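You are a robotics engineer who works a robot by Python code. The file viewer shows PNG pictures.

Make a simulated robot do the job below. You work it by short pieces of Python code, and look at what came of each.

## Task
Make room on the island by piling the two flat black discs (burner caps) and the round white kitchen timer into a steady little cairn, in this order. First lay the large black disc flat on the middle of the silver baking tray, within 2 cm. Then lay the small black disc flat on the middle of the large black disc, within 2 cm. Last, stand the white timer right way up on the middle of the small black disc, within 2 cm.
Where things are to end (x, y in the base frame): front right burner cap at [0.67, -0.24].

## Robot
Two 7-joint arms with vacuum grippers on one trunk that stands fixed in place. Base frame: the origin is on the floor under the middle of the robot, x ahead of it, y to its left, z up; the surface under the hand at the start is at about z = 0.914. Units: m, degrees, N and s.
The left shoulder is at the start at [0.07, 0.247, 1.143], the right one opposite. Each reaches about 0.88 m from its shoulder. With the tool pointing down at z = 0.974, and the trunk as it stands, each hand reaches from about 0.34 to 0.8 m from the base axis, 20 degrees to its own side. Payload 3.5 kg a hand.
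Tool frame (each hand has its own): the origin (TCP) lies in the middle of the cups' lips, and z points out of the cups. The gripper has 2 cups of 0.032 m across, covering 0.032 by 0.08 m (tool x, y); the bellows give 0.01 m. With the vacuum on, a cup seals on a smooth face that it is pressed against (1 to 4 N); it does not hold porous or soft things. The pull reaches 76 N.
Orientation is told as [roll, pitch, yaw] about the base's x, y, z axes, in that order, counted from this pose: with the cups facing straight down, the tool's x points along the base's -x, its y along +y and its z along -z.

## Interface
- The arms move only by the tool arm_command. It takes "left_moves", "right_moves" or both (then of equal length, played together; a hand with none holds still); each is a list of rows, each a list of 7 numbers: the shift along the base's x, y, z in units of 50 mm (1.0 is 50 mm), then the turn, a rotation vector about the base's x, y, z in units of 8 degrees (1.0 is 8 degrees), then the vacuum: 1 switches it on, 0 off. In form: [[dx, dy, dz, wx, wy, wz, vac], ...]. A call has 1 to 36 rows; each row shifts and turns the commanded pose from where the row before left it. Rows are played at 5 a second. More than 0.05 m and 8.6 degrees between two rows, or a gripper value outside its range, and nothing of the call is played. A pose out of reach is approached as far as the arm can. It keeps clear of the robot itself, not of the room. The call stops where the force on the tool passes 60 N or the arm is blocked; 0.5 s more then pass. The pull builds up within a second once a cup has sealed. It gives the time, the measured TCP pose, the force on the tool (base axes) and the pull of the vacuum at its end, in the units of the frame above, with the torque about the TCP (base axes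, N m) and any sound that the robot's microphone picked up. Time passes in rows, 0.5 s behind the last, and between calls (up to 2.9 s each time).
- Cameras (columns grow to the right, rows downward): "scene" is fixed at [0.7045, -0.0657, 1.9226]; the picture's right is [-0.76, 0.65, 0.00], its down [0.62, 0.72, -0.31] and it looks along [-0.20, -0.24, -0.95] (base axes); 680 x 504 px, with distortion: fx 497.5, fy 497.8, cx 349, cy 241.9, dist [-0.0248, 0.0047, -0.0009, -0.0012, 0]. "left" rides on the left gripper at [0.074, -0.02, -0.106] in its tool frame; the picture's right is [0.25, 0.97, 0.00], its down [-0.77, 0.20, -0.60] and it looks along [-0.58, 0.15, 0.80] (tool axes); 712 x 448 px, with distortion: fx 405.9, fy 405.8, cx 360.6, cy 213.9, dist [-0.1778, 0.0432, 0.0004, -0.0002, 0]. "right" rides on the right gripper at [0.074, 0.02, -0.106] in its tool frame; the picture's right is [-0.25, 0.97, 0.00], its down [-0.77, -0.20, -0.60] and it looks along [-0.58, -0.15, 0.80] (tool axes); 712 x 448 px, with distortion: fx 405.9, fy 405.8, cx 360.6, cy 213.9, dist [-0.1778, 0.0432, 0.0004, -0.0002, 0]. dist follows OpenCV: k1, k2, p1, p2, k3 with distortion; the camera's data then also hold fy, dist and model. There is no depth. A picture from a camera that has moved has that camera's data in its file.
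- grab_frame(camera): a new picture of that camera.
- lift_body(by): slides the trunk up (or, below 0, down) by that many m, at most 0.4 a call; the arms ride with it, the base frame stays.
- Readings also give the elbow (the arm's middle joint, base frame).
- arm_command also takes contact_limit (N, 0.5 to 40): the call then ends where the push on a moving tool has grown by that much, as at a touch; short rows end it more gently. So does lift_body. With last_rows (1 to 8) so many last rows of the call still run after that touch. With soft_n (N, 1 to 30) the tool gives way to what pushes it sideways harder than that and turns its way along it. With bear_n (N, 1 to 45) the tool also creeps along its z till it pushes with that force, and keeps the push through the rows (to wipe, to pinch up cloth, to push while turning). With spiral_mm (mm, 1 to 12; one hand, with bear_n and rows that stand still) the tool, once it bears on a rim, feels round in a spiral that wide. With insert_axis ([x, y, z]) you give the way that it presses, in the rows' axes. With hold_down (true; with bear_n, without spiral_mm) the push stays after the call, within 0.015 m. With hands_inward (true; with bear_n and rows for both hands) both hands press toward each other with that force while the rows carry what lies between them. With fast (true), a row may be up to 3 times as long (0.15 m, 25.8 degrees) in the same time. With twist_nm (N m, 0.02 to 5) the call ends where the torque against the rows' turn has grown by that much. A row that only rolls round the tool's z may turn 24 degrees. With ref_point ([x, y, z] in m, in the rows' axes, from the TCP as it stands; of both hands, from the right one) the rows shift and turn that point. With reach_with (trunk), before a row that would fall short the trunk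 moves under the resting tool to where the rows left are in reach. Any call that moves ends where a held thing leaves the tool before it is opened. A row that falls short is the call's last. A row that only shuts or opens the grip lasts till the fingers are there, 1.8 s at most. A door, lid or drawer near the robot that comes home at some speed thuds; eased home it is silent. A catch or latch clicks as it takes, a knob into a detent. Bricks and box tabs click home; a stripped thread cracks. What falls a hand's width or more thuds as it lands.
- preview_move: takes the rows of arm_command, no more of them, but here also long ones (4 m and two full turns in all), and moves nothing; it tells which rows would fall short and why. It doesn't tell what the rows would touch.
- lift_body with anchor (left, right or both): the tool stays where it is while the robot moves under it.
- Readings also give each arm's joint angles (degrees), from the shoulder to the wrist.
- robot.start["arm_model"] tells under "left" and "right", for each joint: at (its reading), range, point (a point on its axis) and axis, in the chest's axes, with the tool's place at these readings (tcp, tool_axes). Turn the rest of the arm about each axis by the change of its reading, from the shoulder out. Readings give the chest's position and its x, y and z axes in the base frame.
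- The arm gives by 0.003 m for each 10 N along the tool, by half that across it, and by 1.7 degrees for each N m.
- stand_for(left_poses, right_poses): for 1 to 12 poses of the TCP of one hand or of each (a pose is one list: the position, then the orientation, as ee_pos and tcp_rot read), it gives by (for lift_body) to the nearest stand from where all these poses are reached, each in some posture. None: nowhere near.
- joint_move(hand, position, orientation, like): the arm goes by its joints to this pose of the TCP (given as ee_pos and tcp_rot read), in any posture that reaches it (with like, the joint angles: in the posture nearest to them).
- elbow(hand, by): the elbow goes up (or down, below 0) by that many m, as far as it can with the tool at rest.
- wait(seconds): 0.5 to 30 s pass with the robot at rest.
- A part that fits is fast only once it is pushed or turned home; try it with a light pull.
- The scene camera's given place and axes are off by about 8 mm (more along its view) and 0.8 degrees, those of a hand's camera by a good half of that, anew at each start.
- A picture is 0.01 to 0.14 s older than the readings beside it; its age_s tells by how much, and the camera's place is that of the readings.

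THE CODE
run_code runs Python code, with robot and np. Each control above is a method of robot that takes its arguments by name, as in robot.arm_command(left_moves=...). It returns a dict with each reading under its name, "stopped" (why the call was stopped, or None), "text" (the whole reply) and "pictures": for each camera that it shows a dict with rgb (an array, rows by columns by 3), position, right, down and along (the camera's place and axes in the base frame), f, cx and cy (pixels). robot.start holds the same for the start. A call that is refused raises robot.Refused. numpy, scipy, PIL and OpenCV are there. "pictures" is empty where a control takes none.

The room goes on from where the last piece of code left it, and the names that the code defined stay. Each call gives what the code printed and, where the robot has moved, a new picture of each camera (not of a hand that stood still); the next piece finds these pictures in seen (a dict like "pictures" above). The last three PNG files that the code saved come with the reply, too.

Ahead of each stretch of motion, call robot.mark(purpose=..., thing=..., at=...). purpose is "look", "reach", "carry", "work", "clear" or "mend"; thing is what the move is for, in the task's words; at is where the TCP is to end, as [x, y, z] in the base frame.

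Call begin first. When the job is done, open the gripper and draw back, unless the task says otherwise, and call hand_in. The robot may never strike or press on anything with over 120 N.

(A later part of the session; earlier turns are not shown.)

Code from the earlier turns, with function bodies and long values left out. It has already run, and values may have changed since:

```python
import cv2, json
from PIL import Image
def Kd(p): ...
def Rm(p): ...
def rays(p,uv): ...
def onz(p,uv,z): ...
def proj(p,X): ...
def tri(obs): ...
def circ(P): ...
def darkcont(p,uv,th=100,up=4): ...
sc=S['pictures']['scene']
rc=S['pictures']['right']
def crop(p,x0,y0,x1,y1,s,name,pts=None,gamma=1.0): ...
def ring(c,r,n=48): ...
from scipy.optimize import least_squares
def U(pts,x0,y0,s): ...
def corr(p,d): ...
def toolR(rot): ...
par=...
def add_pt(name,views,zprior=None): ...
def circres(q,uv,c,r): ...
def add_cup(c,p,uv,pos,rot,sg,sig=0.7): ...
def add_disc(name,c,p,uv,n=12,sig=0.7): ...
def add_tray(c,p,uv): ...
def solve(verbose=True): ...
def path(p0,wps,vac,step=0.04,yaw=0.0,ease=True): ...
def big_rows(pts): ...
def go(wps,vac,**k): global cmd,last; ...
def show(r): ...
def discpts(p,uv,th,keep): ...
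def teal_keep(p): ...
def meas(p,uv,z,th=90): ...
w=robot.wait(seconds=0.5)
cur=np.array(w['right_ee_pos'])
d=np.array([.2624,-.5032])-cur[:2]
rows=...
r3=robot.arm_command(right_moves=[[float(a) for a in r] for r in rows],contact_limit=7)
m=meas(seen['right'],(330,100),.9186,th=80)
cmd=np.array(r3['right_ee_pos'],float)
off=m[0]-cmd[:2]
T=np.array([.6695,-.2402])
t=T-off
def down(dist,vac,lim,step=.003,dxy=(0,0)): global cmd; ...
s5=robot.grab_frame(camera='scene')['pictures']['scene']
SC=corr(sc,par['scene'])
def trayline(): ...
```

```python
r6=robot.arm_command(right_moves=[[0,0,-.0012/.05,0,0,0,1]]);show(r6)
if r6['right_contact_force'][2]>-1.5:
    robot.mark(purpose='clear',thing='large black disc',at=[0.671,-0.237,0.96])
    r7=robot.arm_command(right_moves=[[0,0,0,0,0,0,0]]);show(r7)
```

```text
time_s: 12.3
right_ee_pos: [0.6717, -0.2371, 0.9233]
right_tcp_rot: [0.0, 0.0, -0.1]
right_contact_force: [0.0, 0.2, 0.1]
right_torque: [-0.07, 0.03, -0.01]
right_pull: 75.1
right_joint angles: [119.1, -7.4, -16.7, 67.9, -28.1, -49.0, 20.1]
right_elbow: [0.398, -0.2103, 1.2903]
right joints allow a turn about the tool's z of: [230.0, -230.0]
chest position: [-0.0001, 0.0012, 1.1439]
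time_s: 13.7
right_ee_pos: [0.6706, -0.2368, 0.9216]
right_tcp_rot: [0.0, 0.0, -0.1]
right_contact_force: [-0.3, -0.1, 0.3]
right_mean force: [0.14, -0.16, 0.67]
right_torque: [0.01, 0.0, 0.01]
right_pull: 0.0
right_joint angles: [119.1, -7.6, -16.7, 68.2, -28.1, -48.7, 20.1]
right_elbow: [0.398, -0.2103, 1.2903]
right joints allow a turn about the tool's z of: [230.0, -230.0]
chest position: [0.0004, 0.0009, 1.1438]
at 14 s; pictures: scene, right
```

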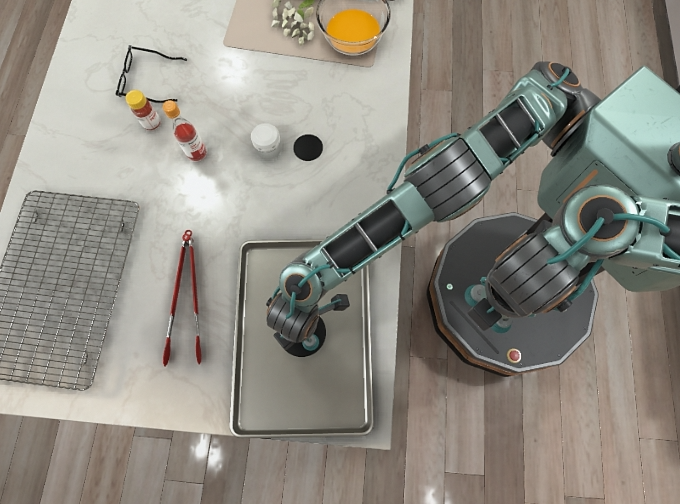

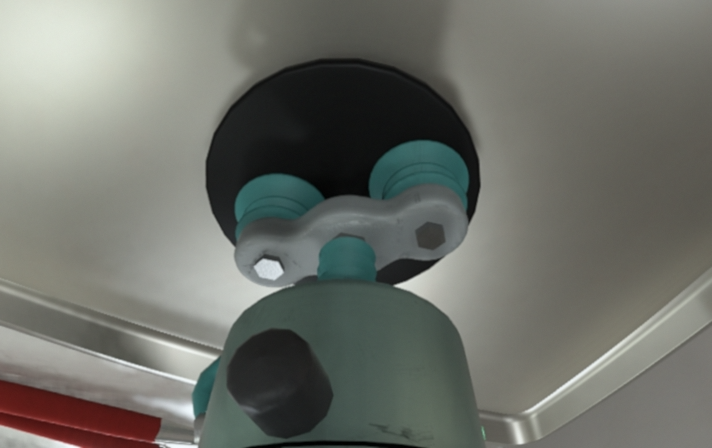

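```python
cmd=np.array(r7['right_ee_pos'],float)
print(circ(onz(SC,darkcont(seen['scene'],(308,147),115),.9175)))
robot.mark(purpose='reach',thing='small black disc',at=[0.3986,-0.5364,0.92])
r8=go([[.667,-.241,.955],[.62,-.292,.99],[.45,-.48,.99],[.402,-.533,.962],[.3986,-.5364,.938]],0)
```

```text
(array([ 0.399 , -0.5609]), np.float64(0.03396997332565537), np.float64(0.0002925547919509466))
14 rows
time_s: 16.9
right_ee_pos: [0.398, -0.5366, 0.9398]
right_tcp_rot: [0.1, 0.1, -0.1]
right_contact_force: [0.2, -0.3, 0.2]
right_torque: [-0.01, 0.04, 0.01]
right_pull: 0.1
right_joint angles: [134.6, 9.9, -53.3, 111.1, -34.1, -27.1, -29.9]
right_elbow: [0.3324, -0.3323, 1.373]
right joints allow a turn about the tool's z of: [220.0, -150.0]
chest position: [0.0005, 0.0008, 1.1433]
at 17 s; pictures: scene, right
```

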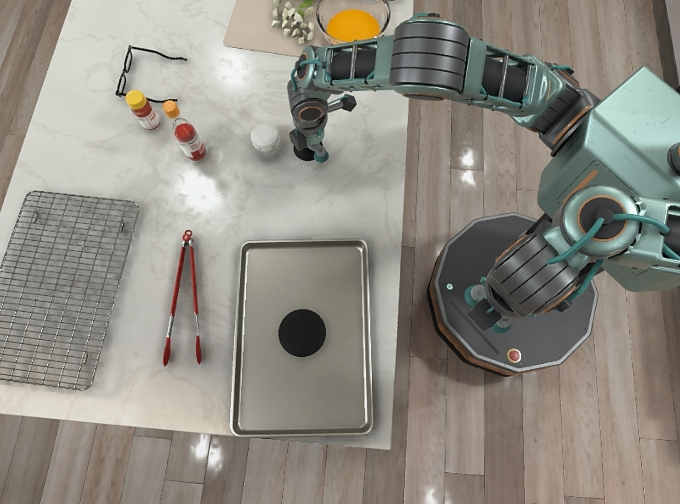

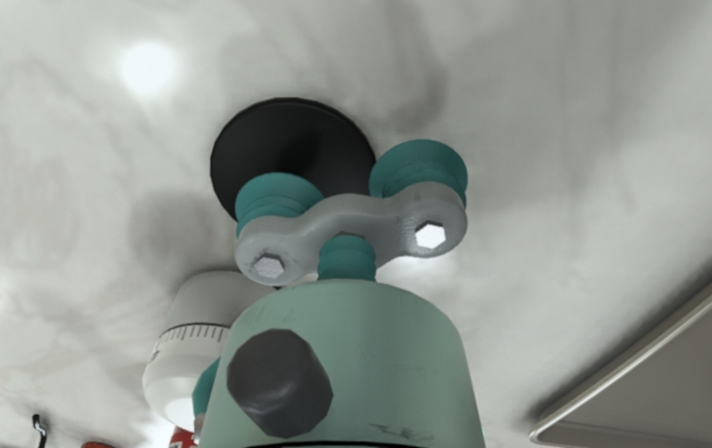

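```python
p8=robot.grab_frame(camera='right')['pictures']['right'];s8=robot.grab_frame(camera='scene')['pictures']['scene']
for z in (.914,.916,.918): print(z,meas(p8,(290,130),z,85))
B=circ(onz(SC,darkcont(s8,(302,332),85),.918));print('big',B)
print(p8['position'])
crop(p8,120,250,300,448,5,'a.png')
```

```text
0.914 (array([ 0.4006, -0.5607]), np.float64(0.03454586554663043), np.float64(0.00019697519023702985))
0.916 (array([ 0.3994, -0.56  ]), np.float64(0.03404432471050659), np.float64(0.0001941154818451096))
0.918 (array([ 0.3983, -0.5593]), np.float64(0.033542783874367536), np.float64(0.00019125577345319815))
big (array([ 0.6693, -0.24  ]), np.float64(0.04770938423194952), np.float64(0.00025430206917721623))
[ 0.3238 -0.518   1.0455]
at 17 s; pictures: a.png
```

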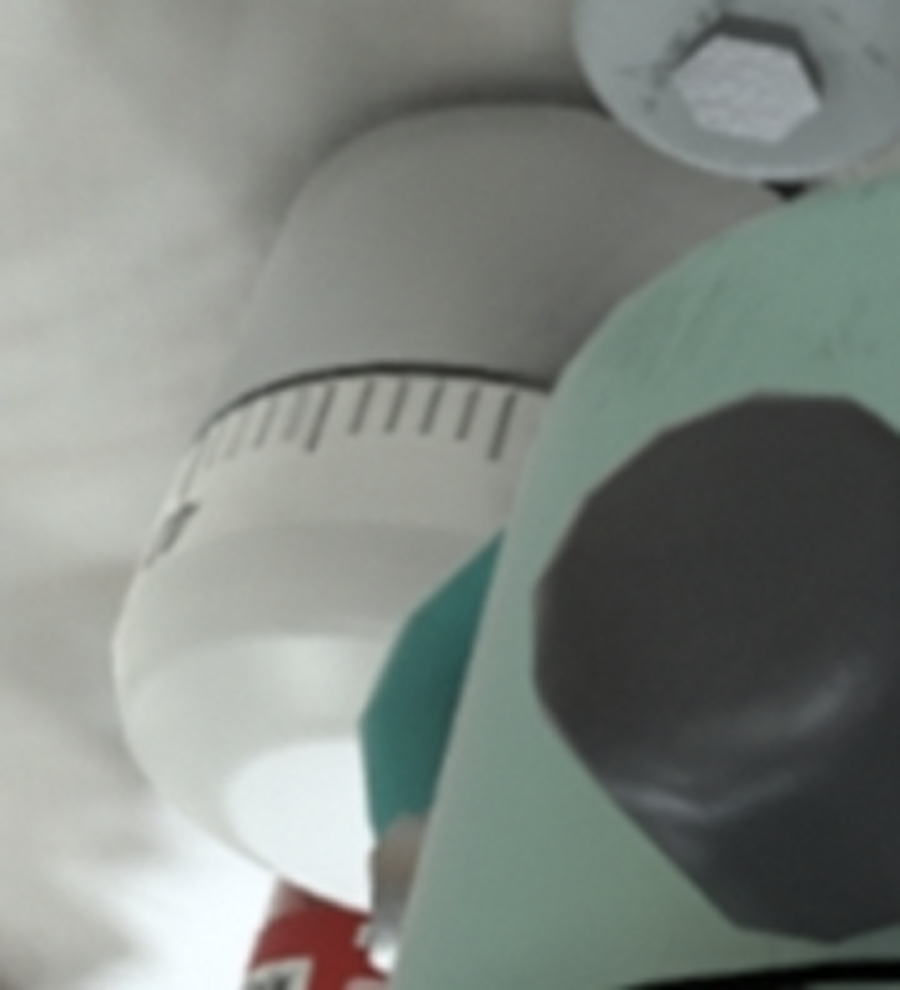

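```python
r9=down(.027,1,5,dxy=(.0005,.0005))
```

```text
time_s: 19.2
right_ee_pos: [0.3996, -0.5369, 0.9206]
right_tcp_rot: [-2.0, 0.0, -0.1]
right_contact_force: [-0.1, -0.5, -1.5]
right_torque: [-0.79, -0.01, -0.02]
right_pull: 37.3
right_joint angles: [132.0, 9.6, -51.8, 111.7, -32.6, -23.2, -29.7]
right_elbow: [0.3406, -0.3333, 1.3609]
right joints allow a turn about the tool's z of: [220.0, -150.0]
chest position: [0.0003, 0.0012, 1.1432]
stopped in row 9 (right hand): the force on the tool changed by as much as was asked; the commanded pose now lies on the row's line, as far along as the tool got
at 19 s; pictures: scene, right
```

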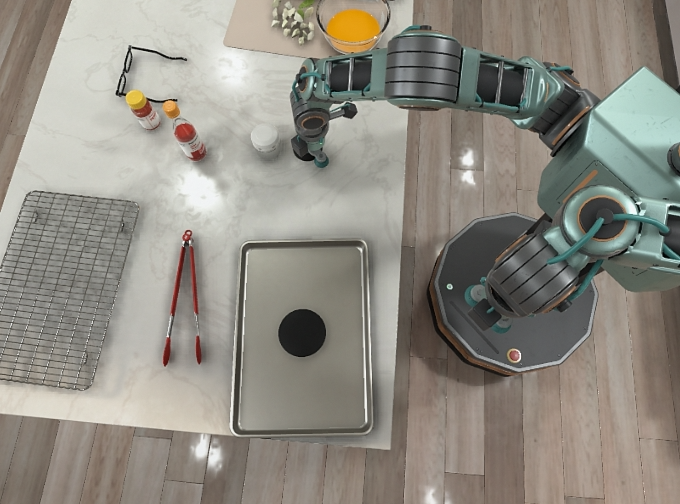

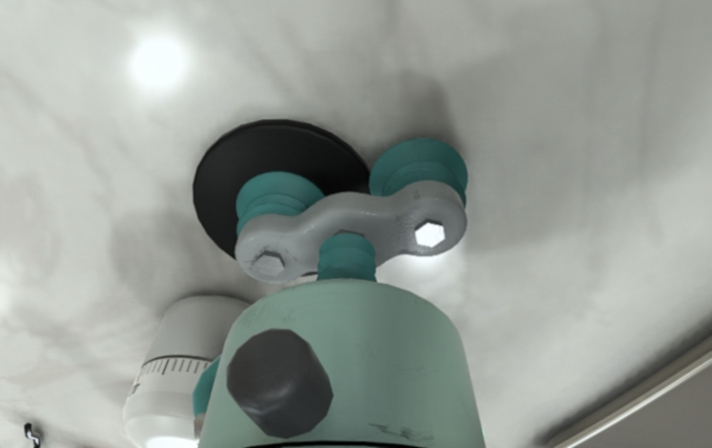

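```python
print(meas(seen['right'],(270,145),.917,80))
robot.mark(purpose='carry',thing='small black disc',at=[0.6695,-0.216,0.928])
r10=go([[.400,-.536,.94],[.404,-.528,.96]],1,step=.02)
p10=robot.grab_frame(camera='right')['pictures']['right']
crop(p10,160,90,490,310,4,'a.png',gamma=.7)
```

```text
(array([ 0.4101, -0.5495]), np.float64(0.04484874847925832), np.float64(0.005269128143411131))
4 rows
time_s: 20.6
right_ee_pos: [0.4023, -0.5281, 0.9598]
right_tcp_rot: [-0.4, -0.1, 0.0]
right_contact_force: [-0.1, -0.3, -1.0]
right_torque: [-0.7, 0.04, 0.02]
right_pull: 37.7
right_joint angles: [137.0, 7.5, -53.3, 111.8, -33.8, -29.3, -28.7]
right_elbow: [0.3229, -0.3149, 1.3871]
right joints allow a turn about the tool's z of: [220.0, -150.0]
chest position: [0.0005, 0.0009, 1.1433]
at 21 s; pictures: scene, right, a.png
```

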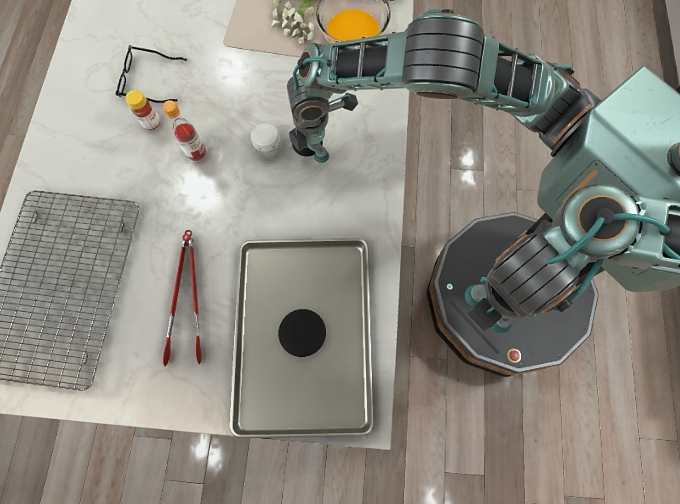

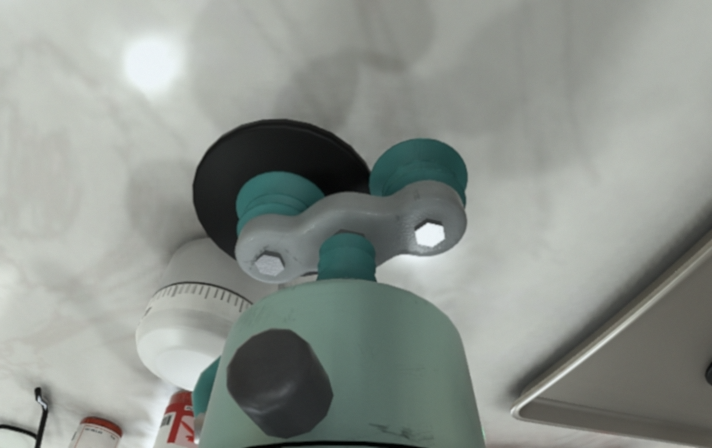

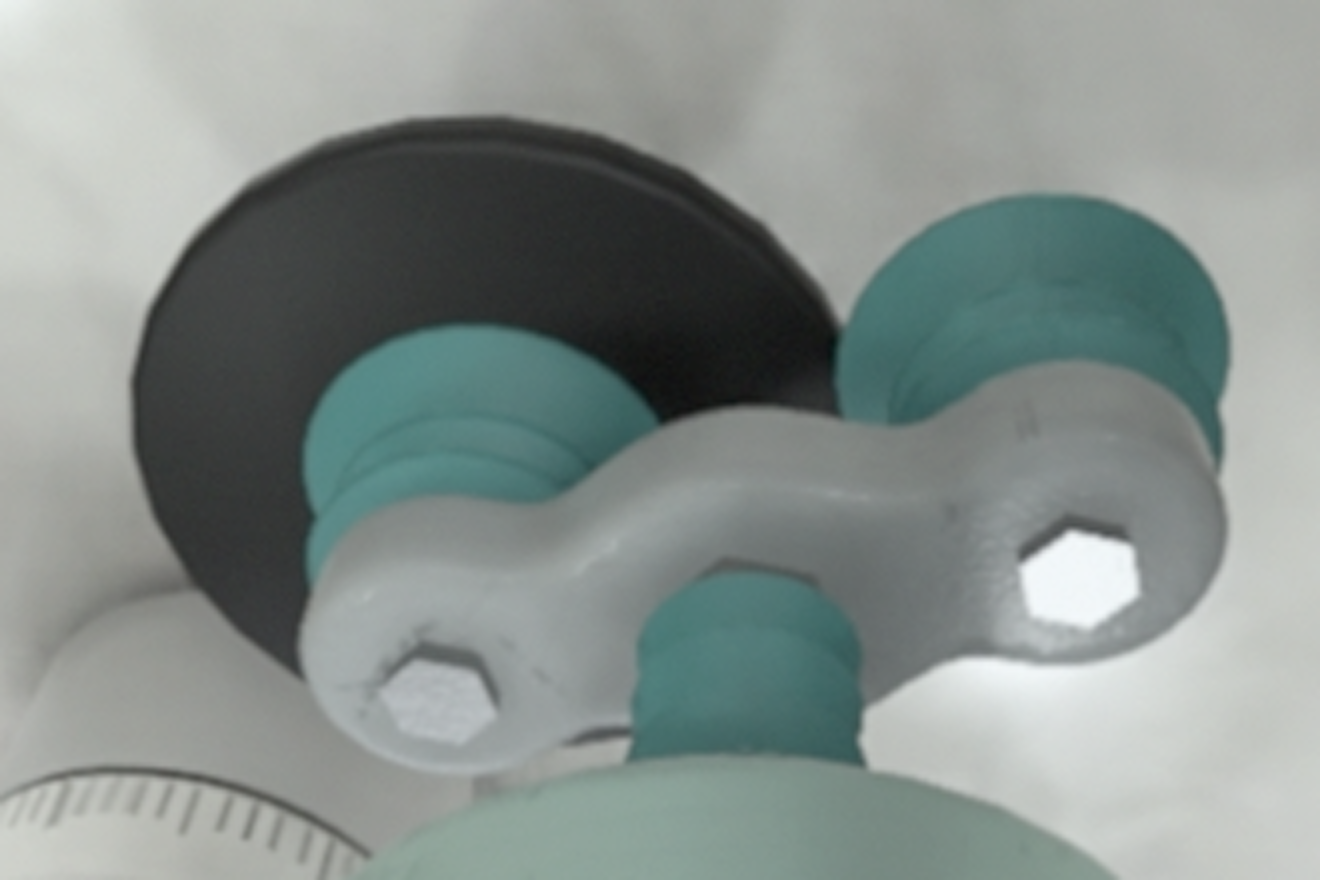

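```python
kp=teal_keep(p10)
c=discpts(p10,(270,145),70,lambda c:kp(c)&(c[:,1]<255)&(c[:,0]<365)&(c[:,0]>190))
e=np.array(r10['right_ee_pos'])
for dz in (.001,.003,.005):
    m=circ(onz(corr(p10,par['right']),c,e[2]-dz));print(dz,m[0]-e[:2],m[1:])
m=circ(onz(corr(p10,par['right']),c,e[2]-.003));off2=m[0]-e[:2]
B=circ(onz(SC,darkcont(seen['scene'],(302,332),85),.918));print('big',B)
assert np.linalg.norm(off2-[0,-.024])<.005
t=B[0]-off2
robot.mark(purpose='carry',thing='small black disc',at=[float(t[0]),float(t[1]),0.929])
r11=go([[.45,-.472,.99],[.62,-.275,.99],[t[0]-.004,t[1]-.005,.965],[t[0],t[1],.942]],1)
```

```text
0.001 [-0.0012 -0.0212] (np.float64(0.033046932561808746), np.float64(0.00026543803769529025))
0.003 [ 0.0001 -0.022 ] (np.float64(0.033636352471808934), np.float64(0.00027017234893584447))
0.005 [ 0.0014 -0.0228] (np.float64(0.034225772381843), np.float64(0.0002749066601763951))
big (array([ 0.6693, -0.24  ]), np.float64(0.04771261866690925), np.float64(0.0002449023509307923))
13 rows
time_s: 23.8
right_ee_pos: [0.6674, -0.2192, 0.9417]
right_tcp_rot: [0.2, -0.1, -0.1]
right_contact_force: [-0.2, 0.8, -1.7]
right_torque: [-0.77, -0.06, 0.01]
right_pull: 38.1
right_joint angles: [121.9, -8.3, -13.9, 69.6, -26.1, -50.3, 20.3]
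right_elbow: [0.3873, -0.2005, 1.3001]
right joints allow a turn about the tool's z of: [220.0, -230.0]
chest position: [0.0004, 0.001, 1.1433]
at 24 s; pictures: scene, right
```

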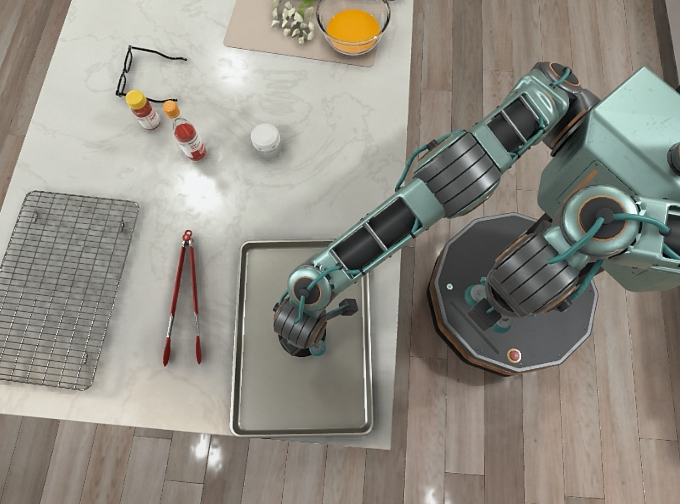

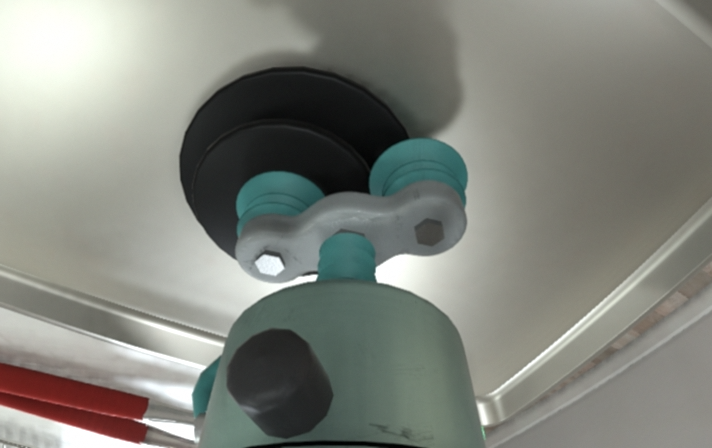

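```python
p11=robot.grab_frame(camera='right')['pictures']['right']
c=discpts(p11,(280,95),55,lambda c:kp(c)&(c[:,1]<195)&(c[:,0]<400)&(c[:,0]>170))
m=circ(onz(corr(p11,par['right']),c,.918));print(m)
d=(m[0]+B[0])/2-(np.array(r11['right_ee_pos'][:2])+off2);print(d)
assert np.linalg.norm(d)<.006 and m[2]<.001
r12=down(.021,1,4,dxy=d)
```

```text
(array([ 0.6757, -0.2387]), np.float64(0.051265857536531276), np.float64(0.0002718263696174474))
[0.005  0.0018]
time_s: 25.4
right_ee_pos: [0.6733, -0.2176, 0.9318]
right_tcp_rot: [0.2, -0.1, 0.0]
right_contact_force: [0.2, -0.6, -1.6]
right_torque: [-0.73, 0.02, -0.01]
right_pull: 37.9
right_joint angles: [120.1, -8.1, -13.6, 67.7, -25.5, -50.4, 20.4]
right_elbow: [0.3952, -0.2042, 1.2935]
right joints allow a turn about the tool's z of: [230.0, -230.0]
chest position: [0.0004, 0.0009, 1.1432]
stopped in row 6 (right hand): the force on the tool changed by as much as was asked; the commanded pose now lies on the row's line, as far along as the tool got
at 25 s; pictures: scene, right
```

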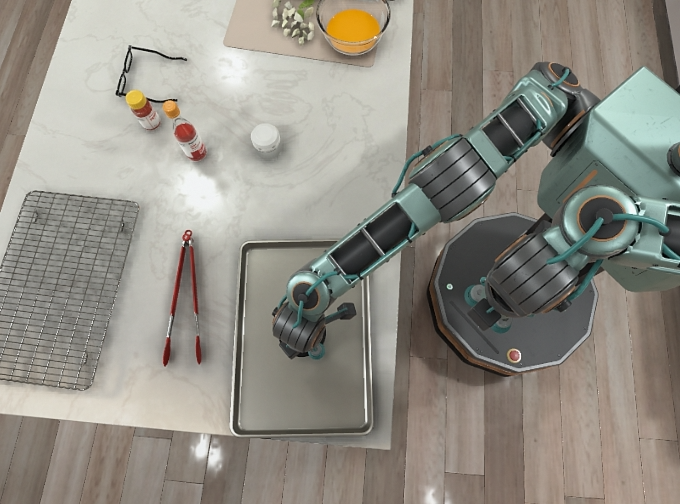

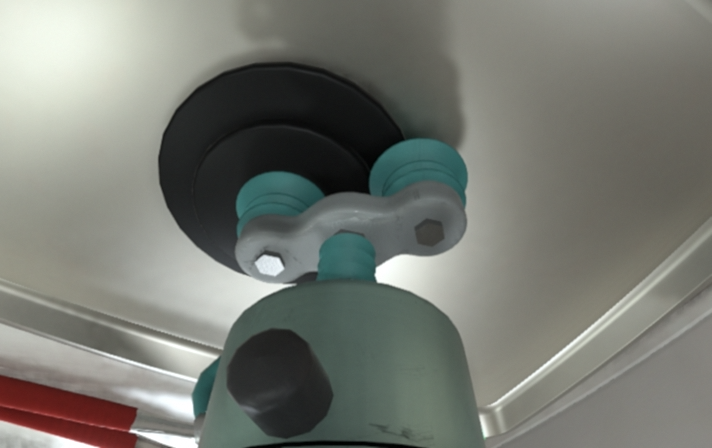

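```python
p12=seen['right']
c=discpts(p12,(280,90),60,lambda c:kp(c)&(c[:,1]<262)&(c[:,0]<385)&(c[:,0]>150))
for z in (.916,.918,.920):
    X=onz(corr(p12,par['right']),c,z)
    print(circ(X),least_squares(lambda q:np.linalg.norm(X[:,:2]-q,axis=1)-.0477,[.67,-.24]).x)
crop(p12,140,40,490,310,4,'a.png',gamma=.55)
```

```text
(array([ 0.6716, -0.2413]), np.float64(0.04851021019692586), np.float64(0.00172909123161923)) [ 0.6707 -0.2417]
(array([ 0.6705, -0.2405]), np.float64(0.04775264535344044), np.float64(0.0017020886949792638)) [ 0.6704 -0.2404]
(array([ 0.6693, -0.2398]), np.float64(0.046995080509936726), np.float64(0.0016750861583392966)) [ 0.6701 -0.2392]
at 25 s; pictures: a.png
```

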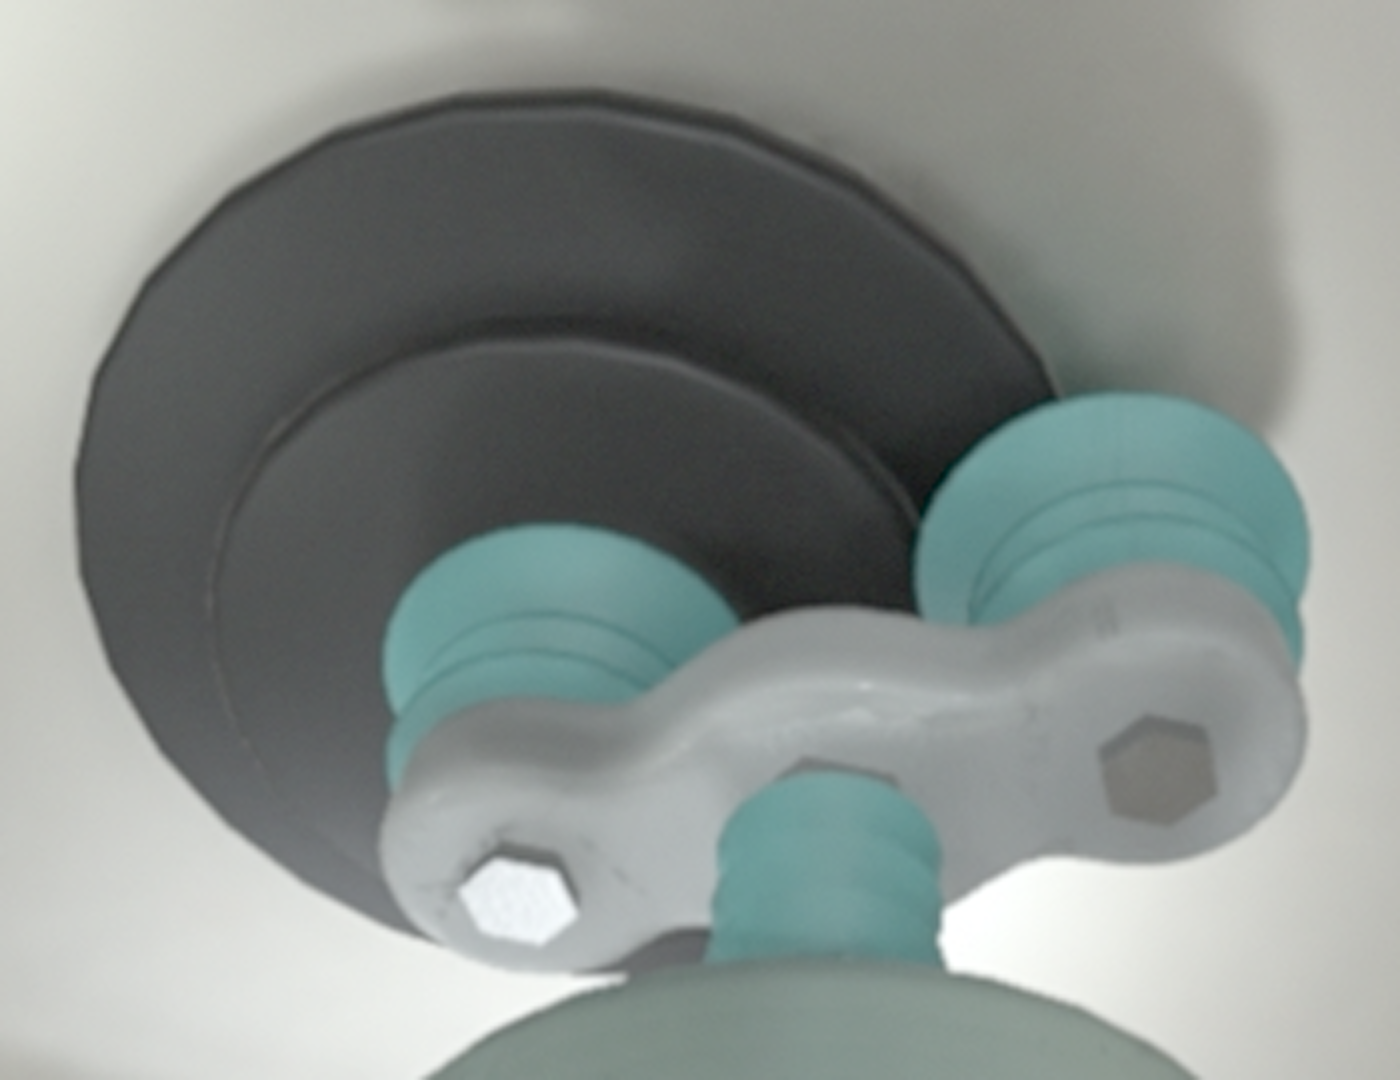

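```python
r13=robot.arm_command(right_moves=[[-.002/.05,0,-.0012/.05,0,0,0,1]]);show(r13)
robot.mark(purpose='clear',thing='small black disc',at=[0.671,-0.218,0.97])
r14=robot.arm_command(right_moves=[[0,0,0,0,0,0,0]]);show(r14)
crop(p10,120,225,280,405,5,'a.png')
s14=robot.grab_frame(camera='scene')['pictures']['scene']
a=s14['rgb'][112:172,240:300].astype(float).mean(2)
a=np.clip((a-150)/80,0,1)*255
Image.fromarray(cv2.resize(a.astype(np.uint8),None,fx=14,fy=14,interpolation=cv2.INTER_CUBIC)).save('b.png')
```

```text
time_s: 26.0
right_ee_pos: [0.6712, -0.2162, 0.9311]
right_tcp_rot: [0.0, -0.3, 0.0]
right_contact_force: [0.8, -0.1, 0.1]
right_torque: [-0.82, 0.01, 0.04]
right_pull: 37.8
right_joint angles: [120.2, -8.4, -13.7, 68.1, -25.4, -50.0, 20.3]
right_elbow: [0.391, -0.2018, 1.2936]
right joints allow a turn about the tool's z of: [220.0, -230.0]
chest position: [0.0001, 0.0012, 1.1433]
time_s: 26.7
right_ee_pos: [0.6718, -0.2171, 0.9294]
right_tcp_rot: [-0.2, -0.2, -0.1]
right_contact_force: [0.6, -0.6, 0.1]
right_mean force: [0.33, -0.02, 0.81]
right_torque: [0.02, -0.02, -0.01]
right_pull: 0.0
right_joint angles: [120.1, -8.5, -13.8, 68.1, -25.3, -50.0, 20.2]
right_elbow: [0.392, -0.202, 1.2944]
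right joints allow a turn about the tool's z of: [220.0, -230.0]
chest position: [0.0004, 0.0005, 1.1432]
at 27 s; pictures: scene, right, a.png, b.png
```

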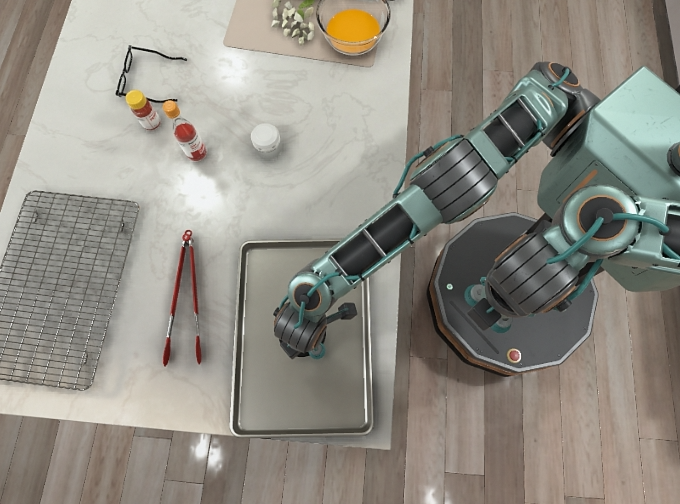

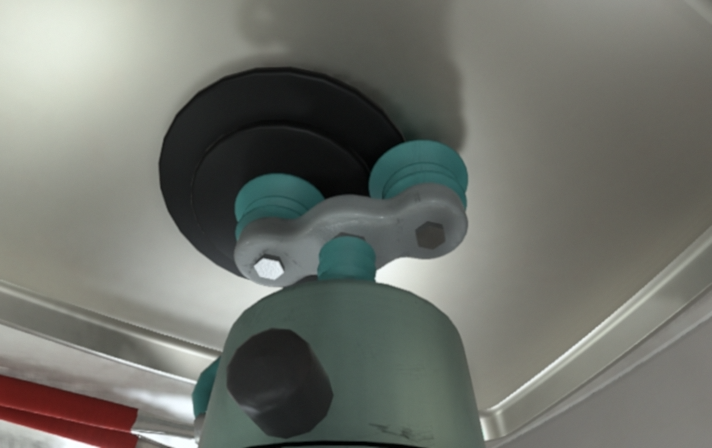

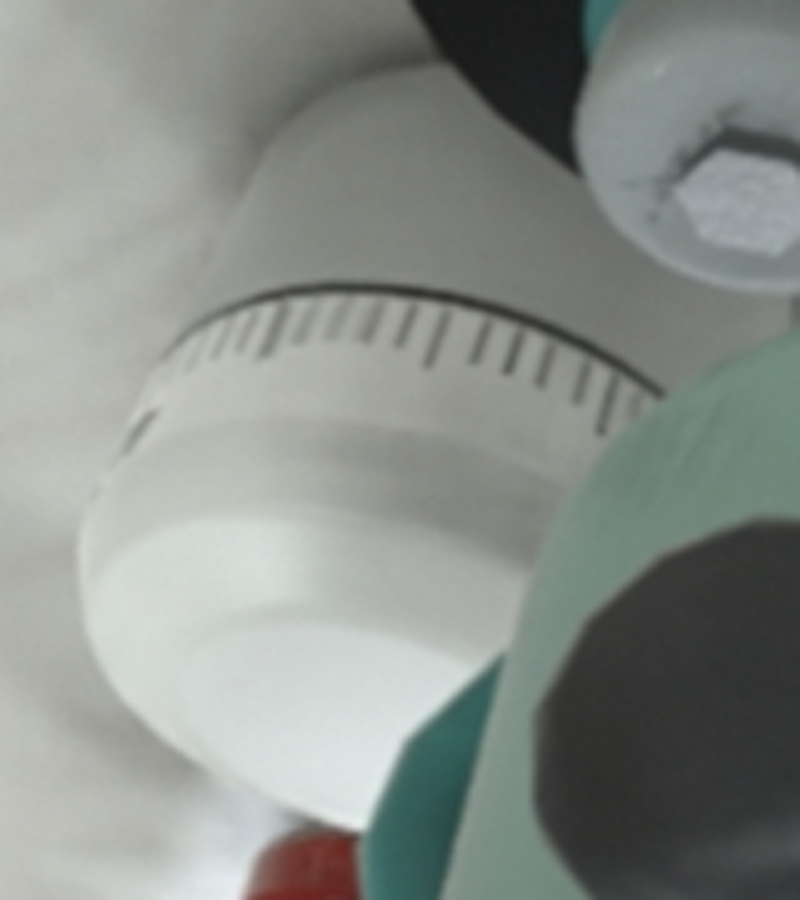

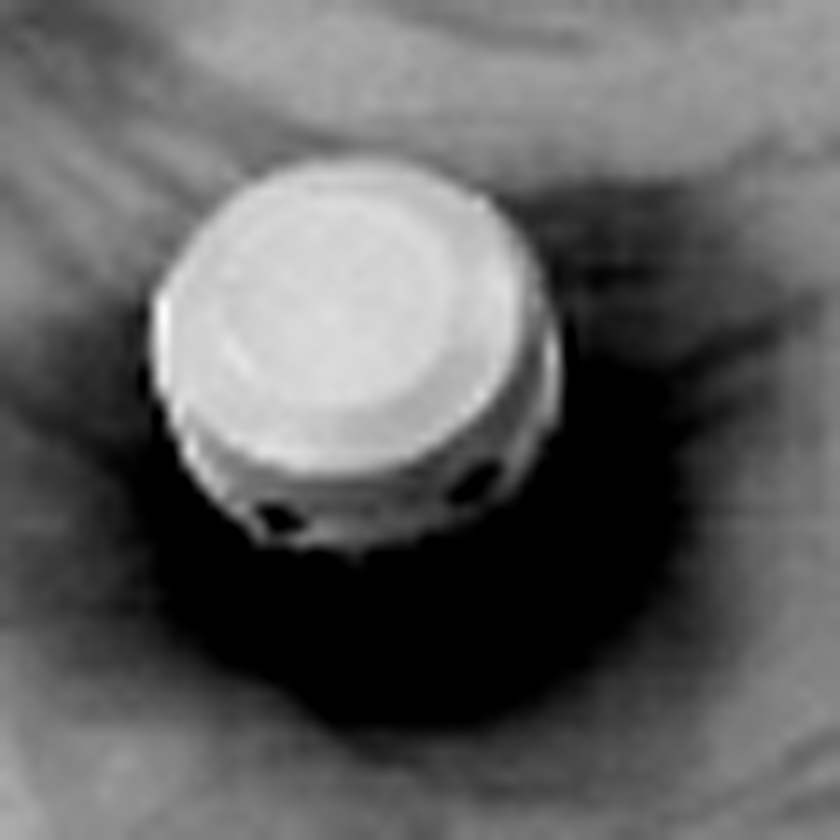

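```python
C8,C10,C0=corr(p8,par['right']),corr(p10,par['right']),corr(rc,par['right'])
top=[(SC,U([[220,310],[255,380],[335,410],[415,375],[452,295],[420,220],[335,195],[250,235]],240,112,14)),
     (C8,U([[228,805],[245,768],[290,747],[345,741],[260,860],[320,895]],120,250,5)),
     (C10,U([[180,690],[210,640],[290,620],[380,632],[460,665],[230,765],[320,820]],120,225,5))]
seam=[(C8,U([[205,428],[260,390],[330,372],[400,368],[480,375],[545,388]],120,250,5)),
      (C10,U([[172,350],[240,303],[350,287],[450,300],[560,338],[660,392]],120,225,5)),
      (C0,U([[215,192],[260,168],[320,162],[380,175],[440,208],[478,255]],220,120,5))]
def F(x):
    return np.concatenate([circres(q,uv,np.array([x[0],x[1],x[2]]),x[3]) for q,uv in top]+[circres(q,uv,np.array([x[0],x[1],x[4]]),x[5]) for q,uv in seam])
r=least_squares(F,[.468,-.62,.975,.019,.945,.031],x_scale=.003);print(r.x,r.fun.std());TM=r.x
```

```text
[ 0.4662 -0.6169  0.9761  0.0183  0.9498  0.0314] 1.5731870610194316
at 27 s; pictures: none, as the robot has not moved
```

```python
cmd=np.array(r14['right_ee_pos'],float)
robot.mark(purpose='reach',thing='white kitchen timer',at=[0.4665,-0.5935,0.975])
r15=go([[.669,-.222,.962],[.62,-.31,1.01],[.51,-.513,1.03],[.475,-.578,1.025],[.4665,-.5935,1.01]],0)
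```

```text
14 rows
time_s: 30.1
right_ee_pos: [0.4657, -0.5914, 1.0099]
right_tcp_rot: [0.1, -0.3, 0.0]
right_contact_force: [0.0, 0.2, 0.1]
right_torque: [0.01, 0.0, 0.02]
right_pull: 0.1
right_joint angles: [137.4, 15.9, -51.9, 89.3, -35.8, -45.5, -22.2]
right_elbow: [0.3123, -0.3685, 1.3798]
right joints allow a turn about the tool's z of: [250.0, -170.0]
chest position: [0.0003, 0.0008, 1.1436]
at 30 s; pictures: scene, right
```

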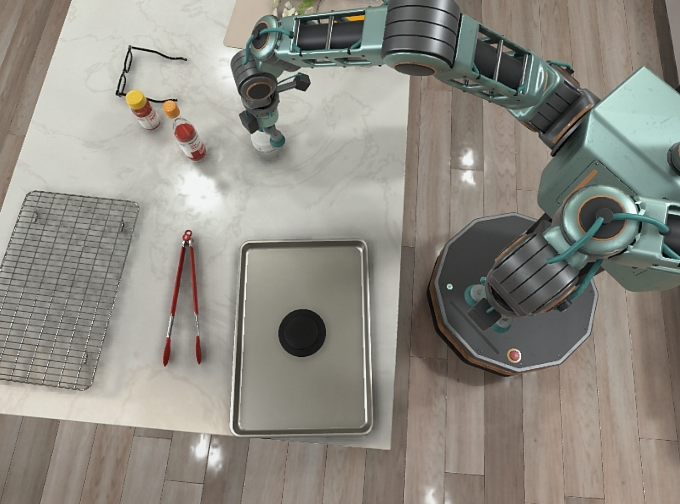

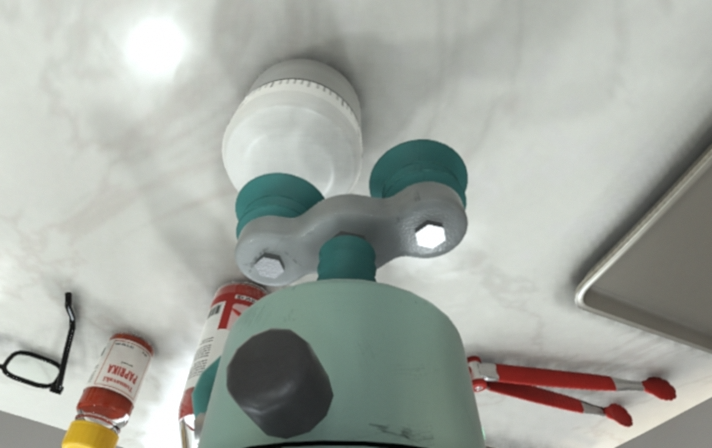

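```python
p15=robot.grab_frame(camera='right')['pictures']['right'];C15=corr(p15,par['right']);print(p15['position'],p15['along'])
crop(p15,205,45,385,225,6,'a.png',proj(C15,np.r_[ring(TM[:3],TM[3]),ring([TM[0],TM[1],TM[4]],TM[5])]),gamma=2.2)
fr=[robot.grab_frame(camera='scene')['pictures']['scene'] for i in range(3)]
s15=dict(fr[0]);s15['rgb']=np.mean([f['rgb'] for f in fr],0).astype(np.uint8)
crop(s15,270,300,335,365,14,'b.png',gamma=.5)
print(circ(onz(SC,darkcont(s15,(302,332),85),.918)))
```

```text
[ 0.3895 -0.5715  1.1153] [ 0.5867 -0.1521 -0.7954]
(array([ 0.6693, -0.24  ]), np.float64(0.04769873585901837), np.float64(0.0002608371038648081))
at 30 s; pictures: a.png, b.png
```

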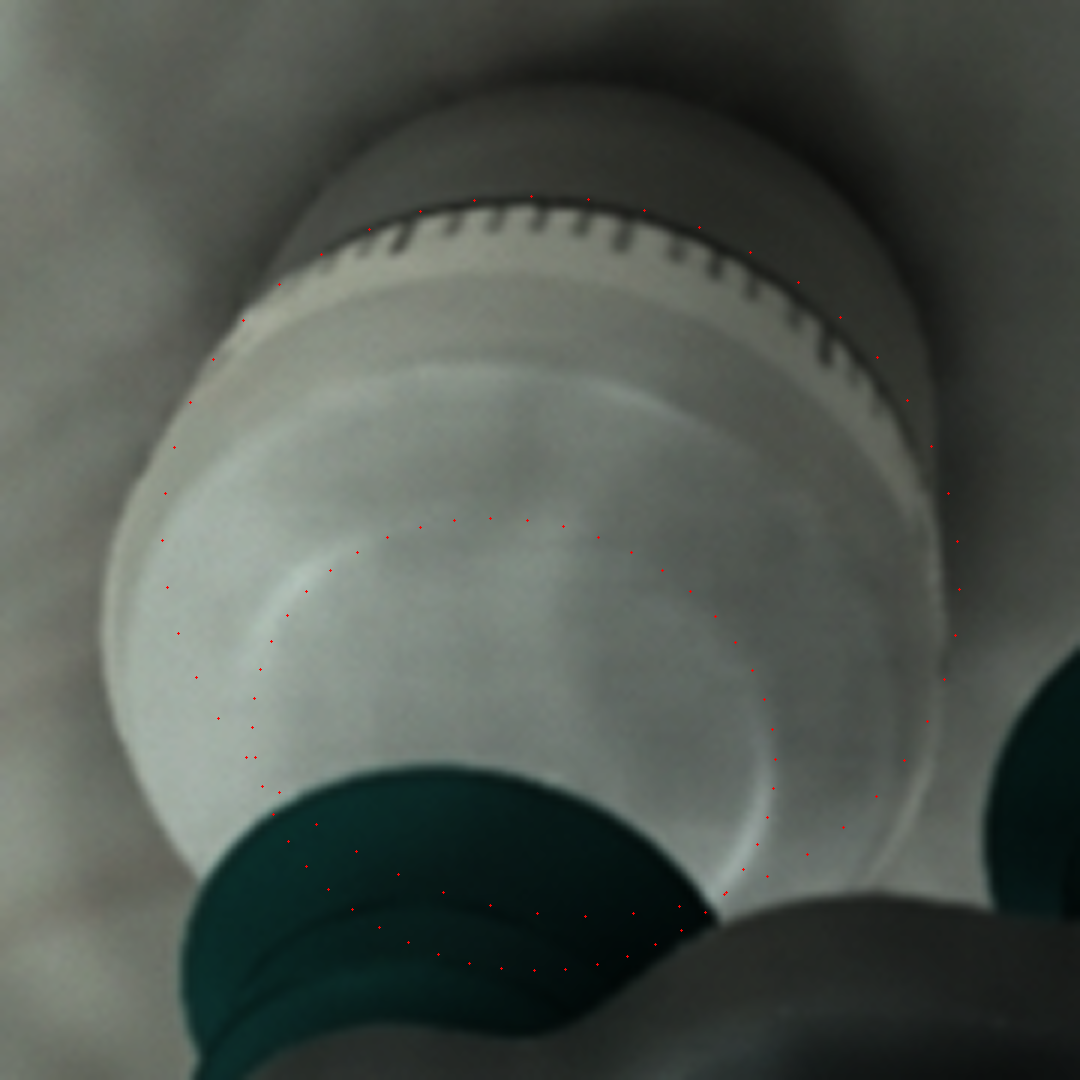

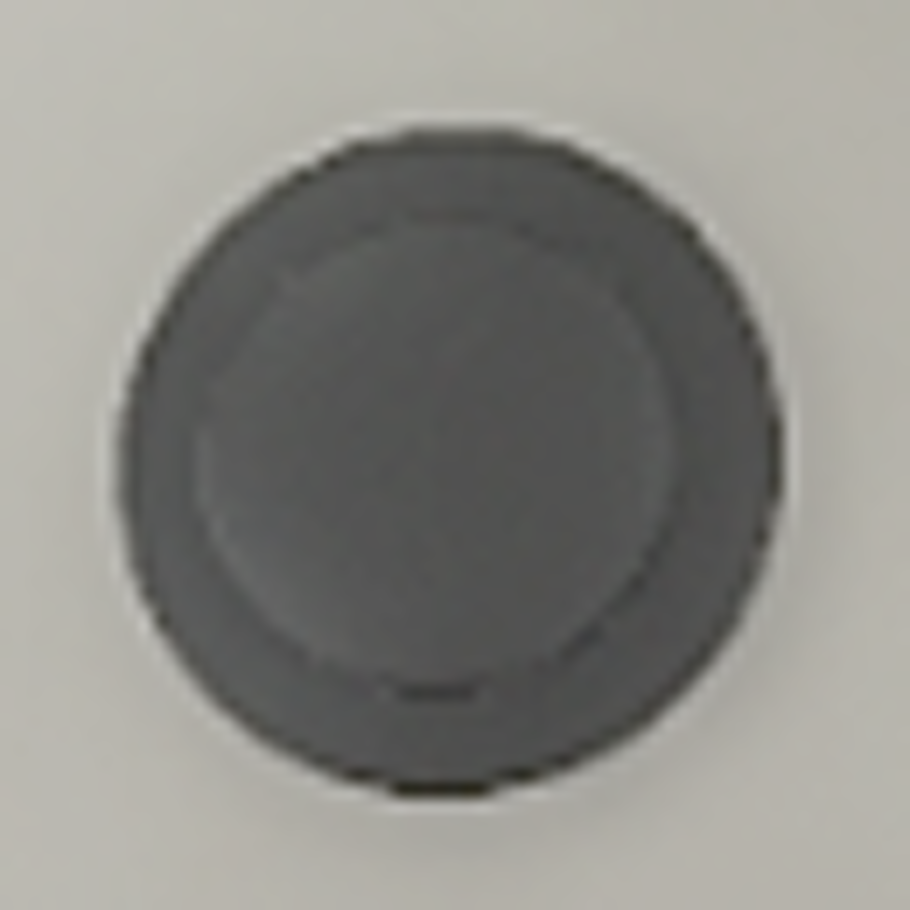

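```python
SM=circ(onz(SC,U([[197,450],[260,295],[440,220],[610,275],[678,440],[610,612],[440,685],[270,622]],270,300,14),.928));print('small',SM)
rows=[[.0009/.05,-.0012/.05,-.005/.05,0,0,0,0]]*2+[[0,0,-.005/.05,0,0,0,0]]*3+[[0,0,-.003/.05,0,0,0,1]]*7
r16=robot.arm_command(right_moves=rows,contact_limit=5);show(r16)
```

```text
small (array([ 0.6702, -0.2406]), np.float64(0.03357263978061373), np.float64(0.0005251051567756859))
time_s: 32.7
right_ee_pos: [0.4669, -0.5937, 0.9756]
right_tcp_rot: [-2.3, -0.3, 0.1]
right_contact_force: [0.3, 0.5, 1.9]
right_torque: [-0.83, 0.0, -0.01]
right_pull: 38.1
right_joint angles: [133.2, 15.5, -51.0, 90.6, -33.8, -39.7, -23.1]
right_elbow: [0.3296, -0.3657, 1.3592]
right joints allow a turn about the tool's z of: [250.0, -170.0]
chest position: [0.0001, 0.0011, 1.1435]
stopped in row 11 (right hand): the force on the tool changed by as much as was asked; the commanded pose now lies on the row's line, as far along as the tool got
at 33 s; pictures: scene, right
```

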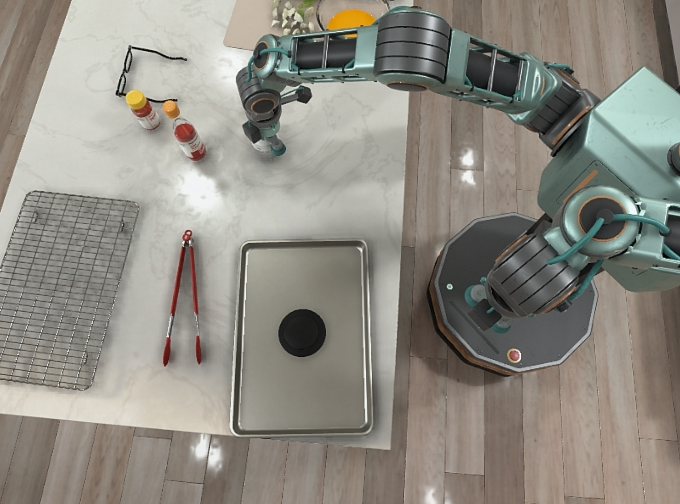

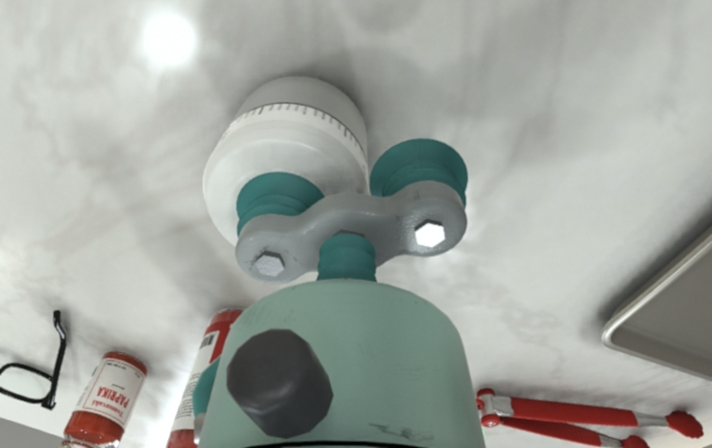

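```python
cmd=np.array(r16['right_ee_pos'],float)
t=SM[0]+[0,.0237]
robot.mark(purpose='carry',thing='white kitchen timer',at=[float(t[0]),float(t[1]),0.993])
r17=go([[.469,-.589,1.008],[.50,-.53,1.045],[.635,-.282,1.05],[t[0]-.003,t[1]-.006,1.03],[t[0],t[1],1.007]],1,step=.035)
p17=robot.grab_frame(camera='right')['pictures']['right'];C17=corr(p17,par['right'])
e=np.array(r17['right_ee_pos'])+[0,-.0237,0]
crop(p17,180,20,420,260,5,'a.png',proj(C17,np.r_[ring(e-[0,0,.026],.0314),ring(e-[0,0,.061],.0314),ring([.6693,-.24,.918],.0477)]),gamma=.8)
```

```text
17 rows
time_s: 36.6
right_ee_pos: [0.6714, -0.2175, 1.0072]
right_tcp_rot: [-0.8, 0.1, 0.0]
right_contact_force: [-0.8, 0.7, -2.0]
right_torque: [-0.88, 0.0, 0.0]
right_pull: 37.8
right_joint angles: [127.2, -7.1, -11.0, 67.4, -23.9, -58.5, 19.5]
right_elbow: [0.3697, -0.2077, 1.3345]
right joints allow a turn about the tool's z of: [230.0, -230.0]
chest position: [0.0006, 0.0009, 1.1436]
at 37 s; pictures: scene, right, a.png
```

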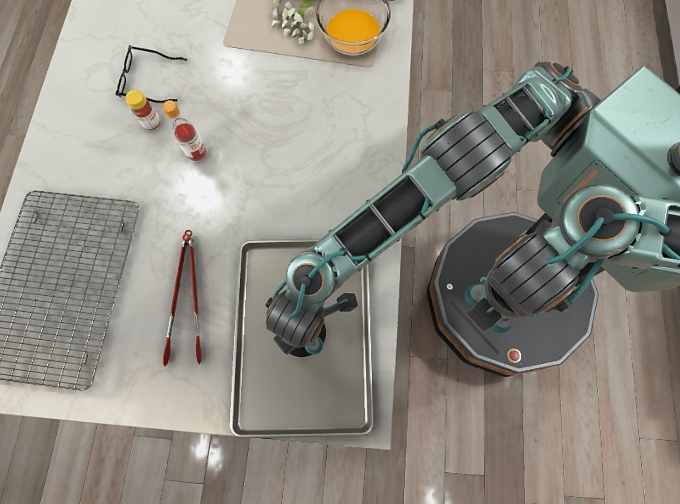

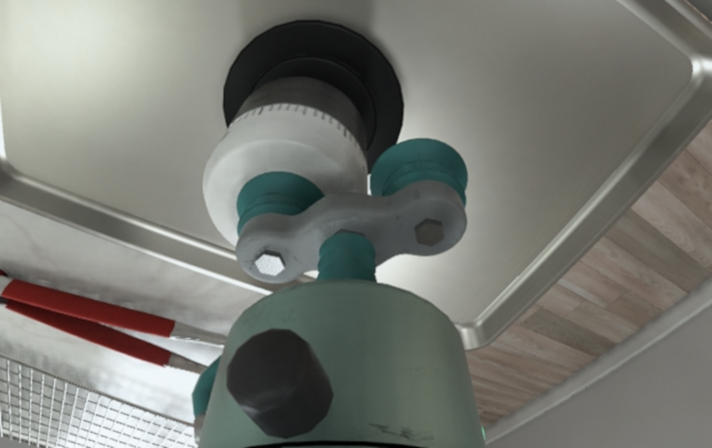

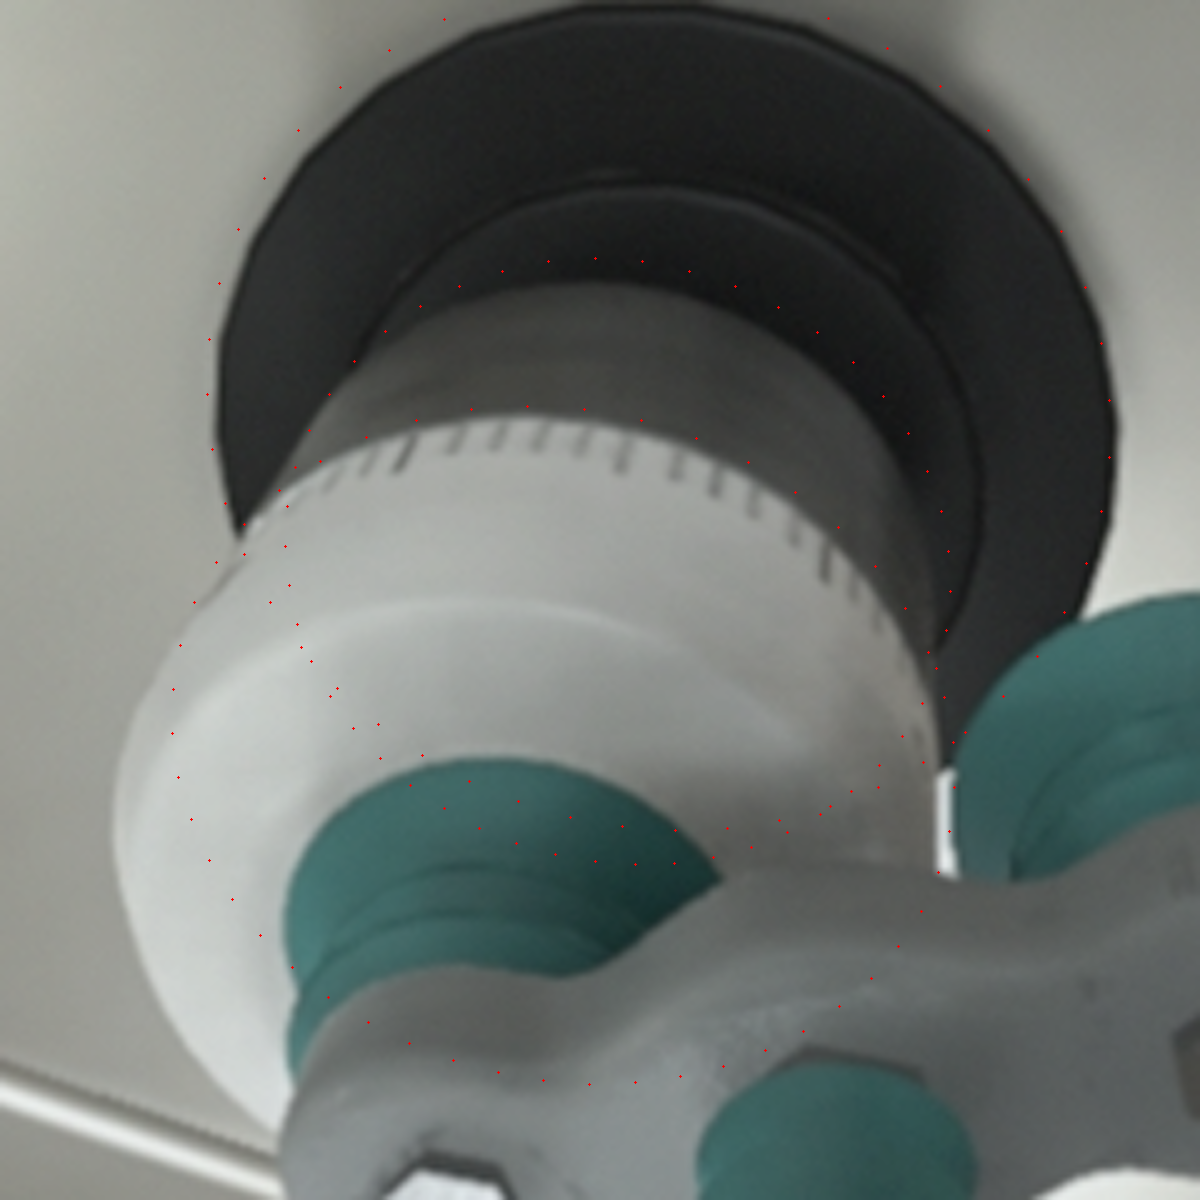

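```python
r18=down(.024,1,4)
```

```text
time_s: 38.4
right_ee_pos: [0.6715, -0.2184, 0.994]
right_tcp_rot: [-0.1, -0.1, -0.1]
right_contact_force: [1.0, 0.4, -1.9]
right_torque: [-0.86, 0.01, 0.03]
right_pull: 37.8
right_joint angles: [126.4, -6.9, -11.1, 68.3, -23.7, -56.4, 19.0]
right_elbow: [0.3749, -0.2086, 1.3291]
right joints allow a turn about the tool's z of: [230.0, -230.0]
chest position: [0.0005, 0.0008, 1.1435]
stopped in row 7 (right hand): the force on the tool changed by as much as was asked; the commanded pose now lies on the row's line, as far along as the tool got
at 38 s; pictures: scene, right
```

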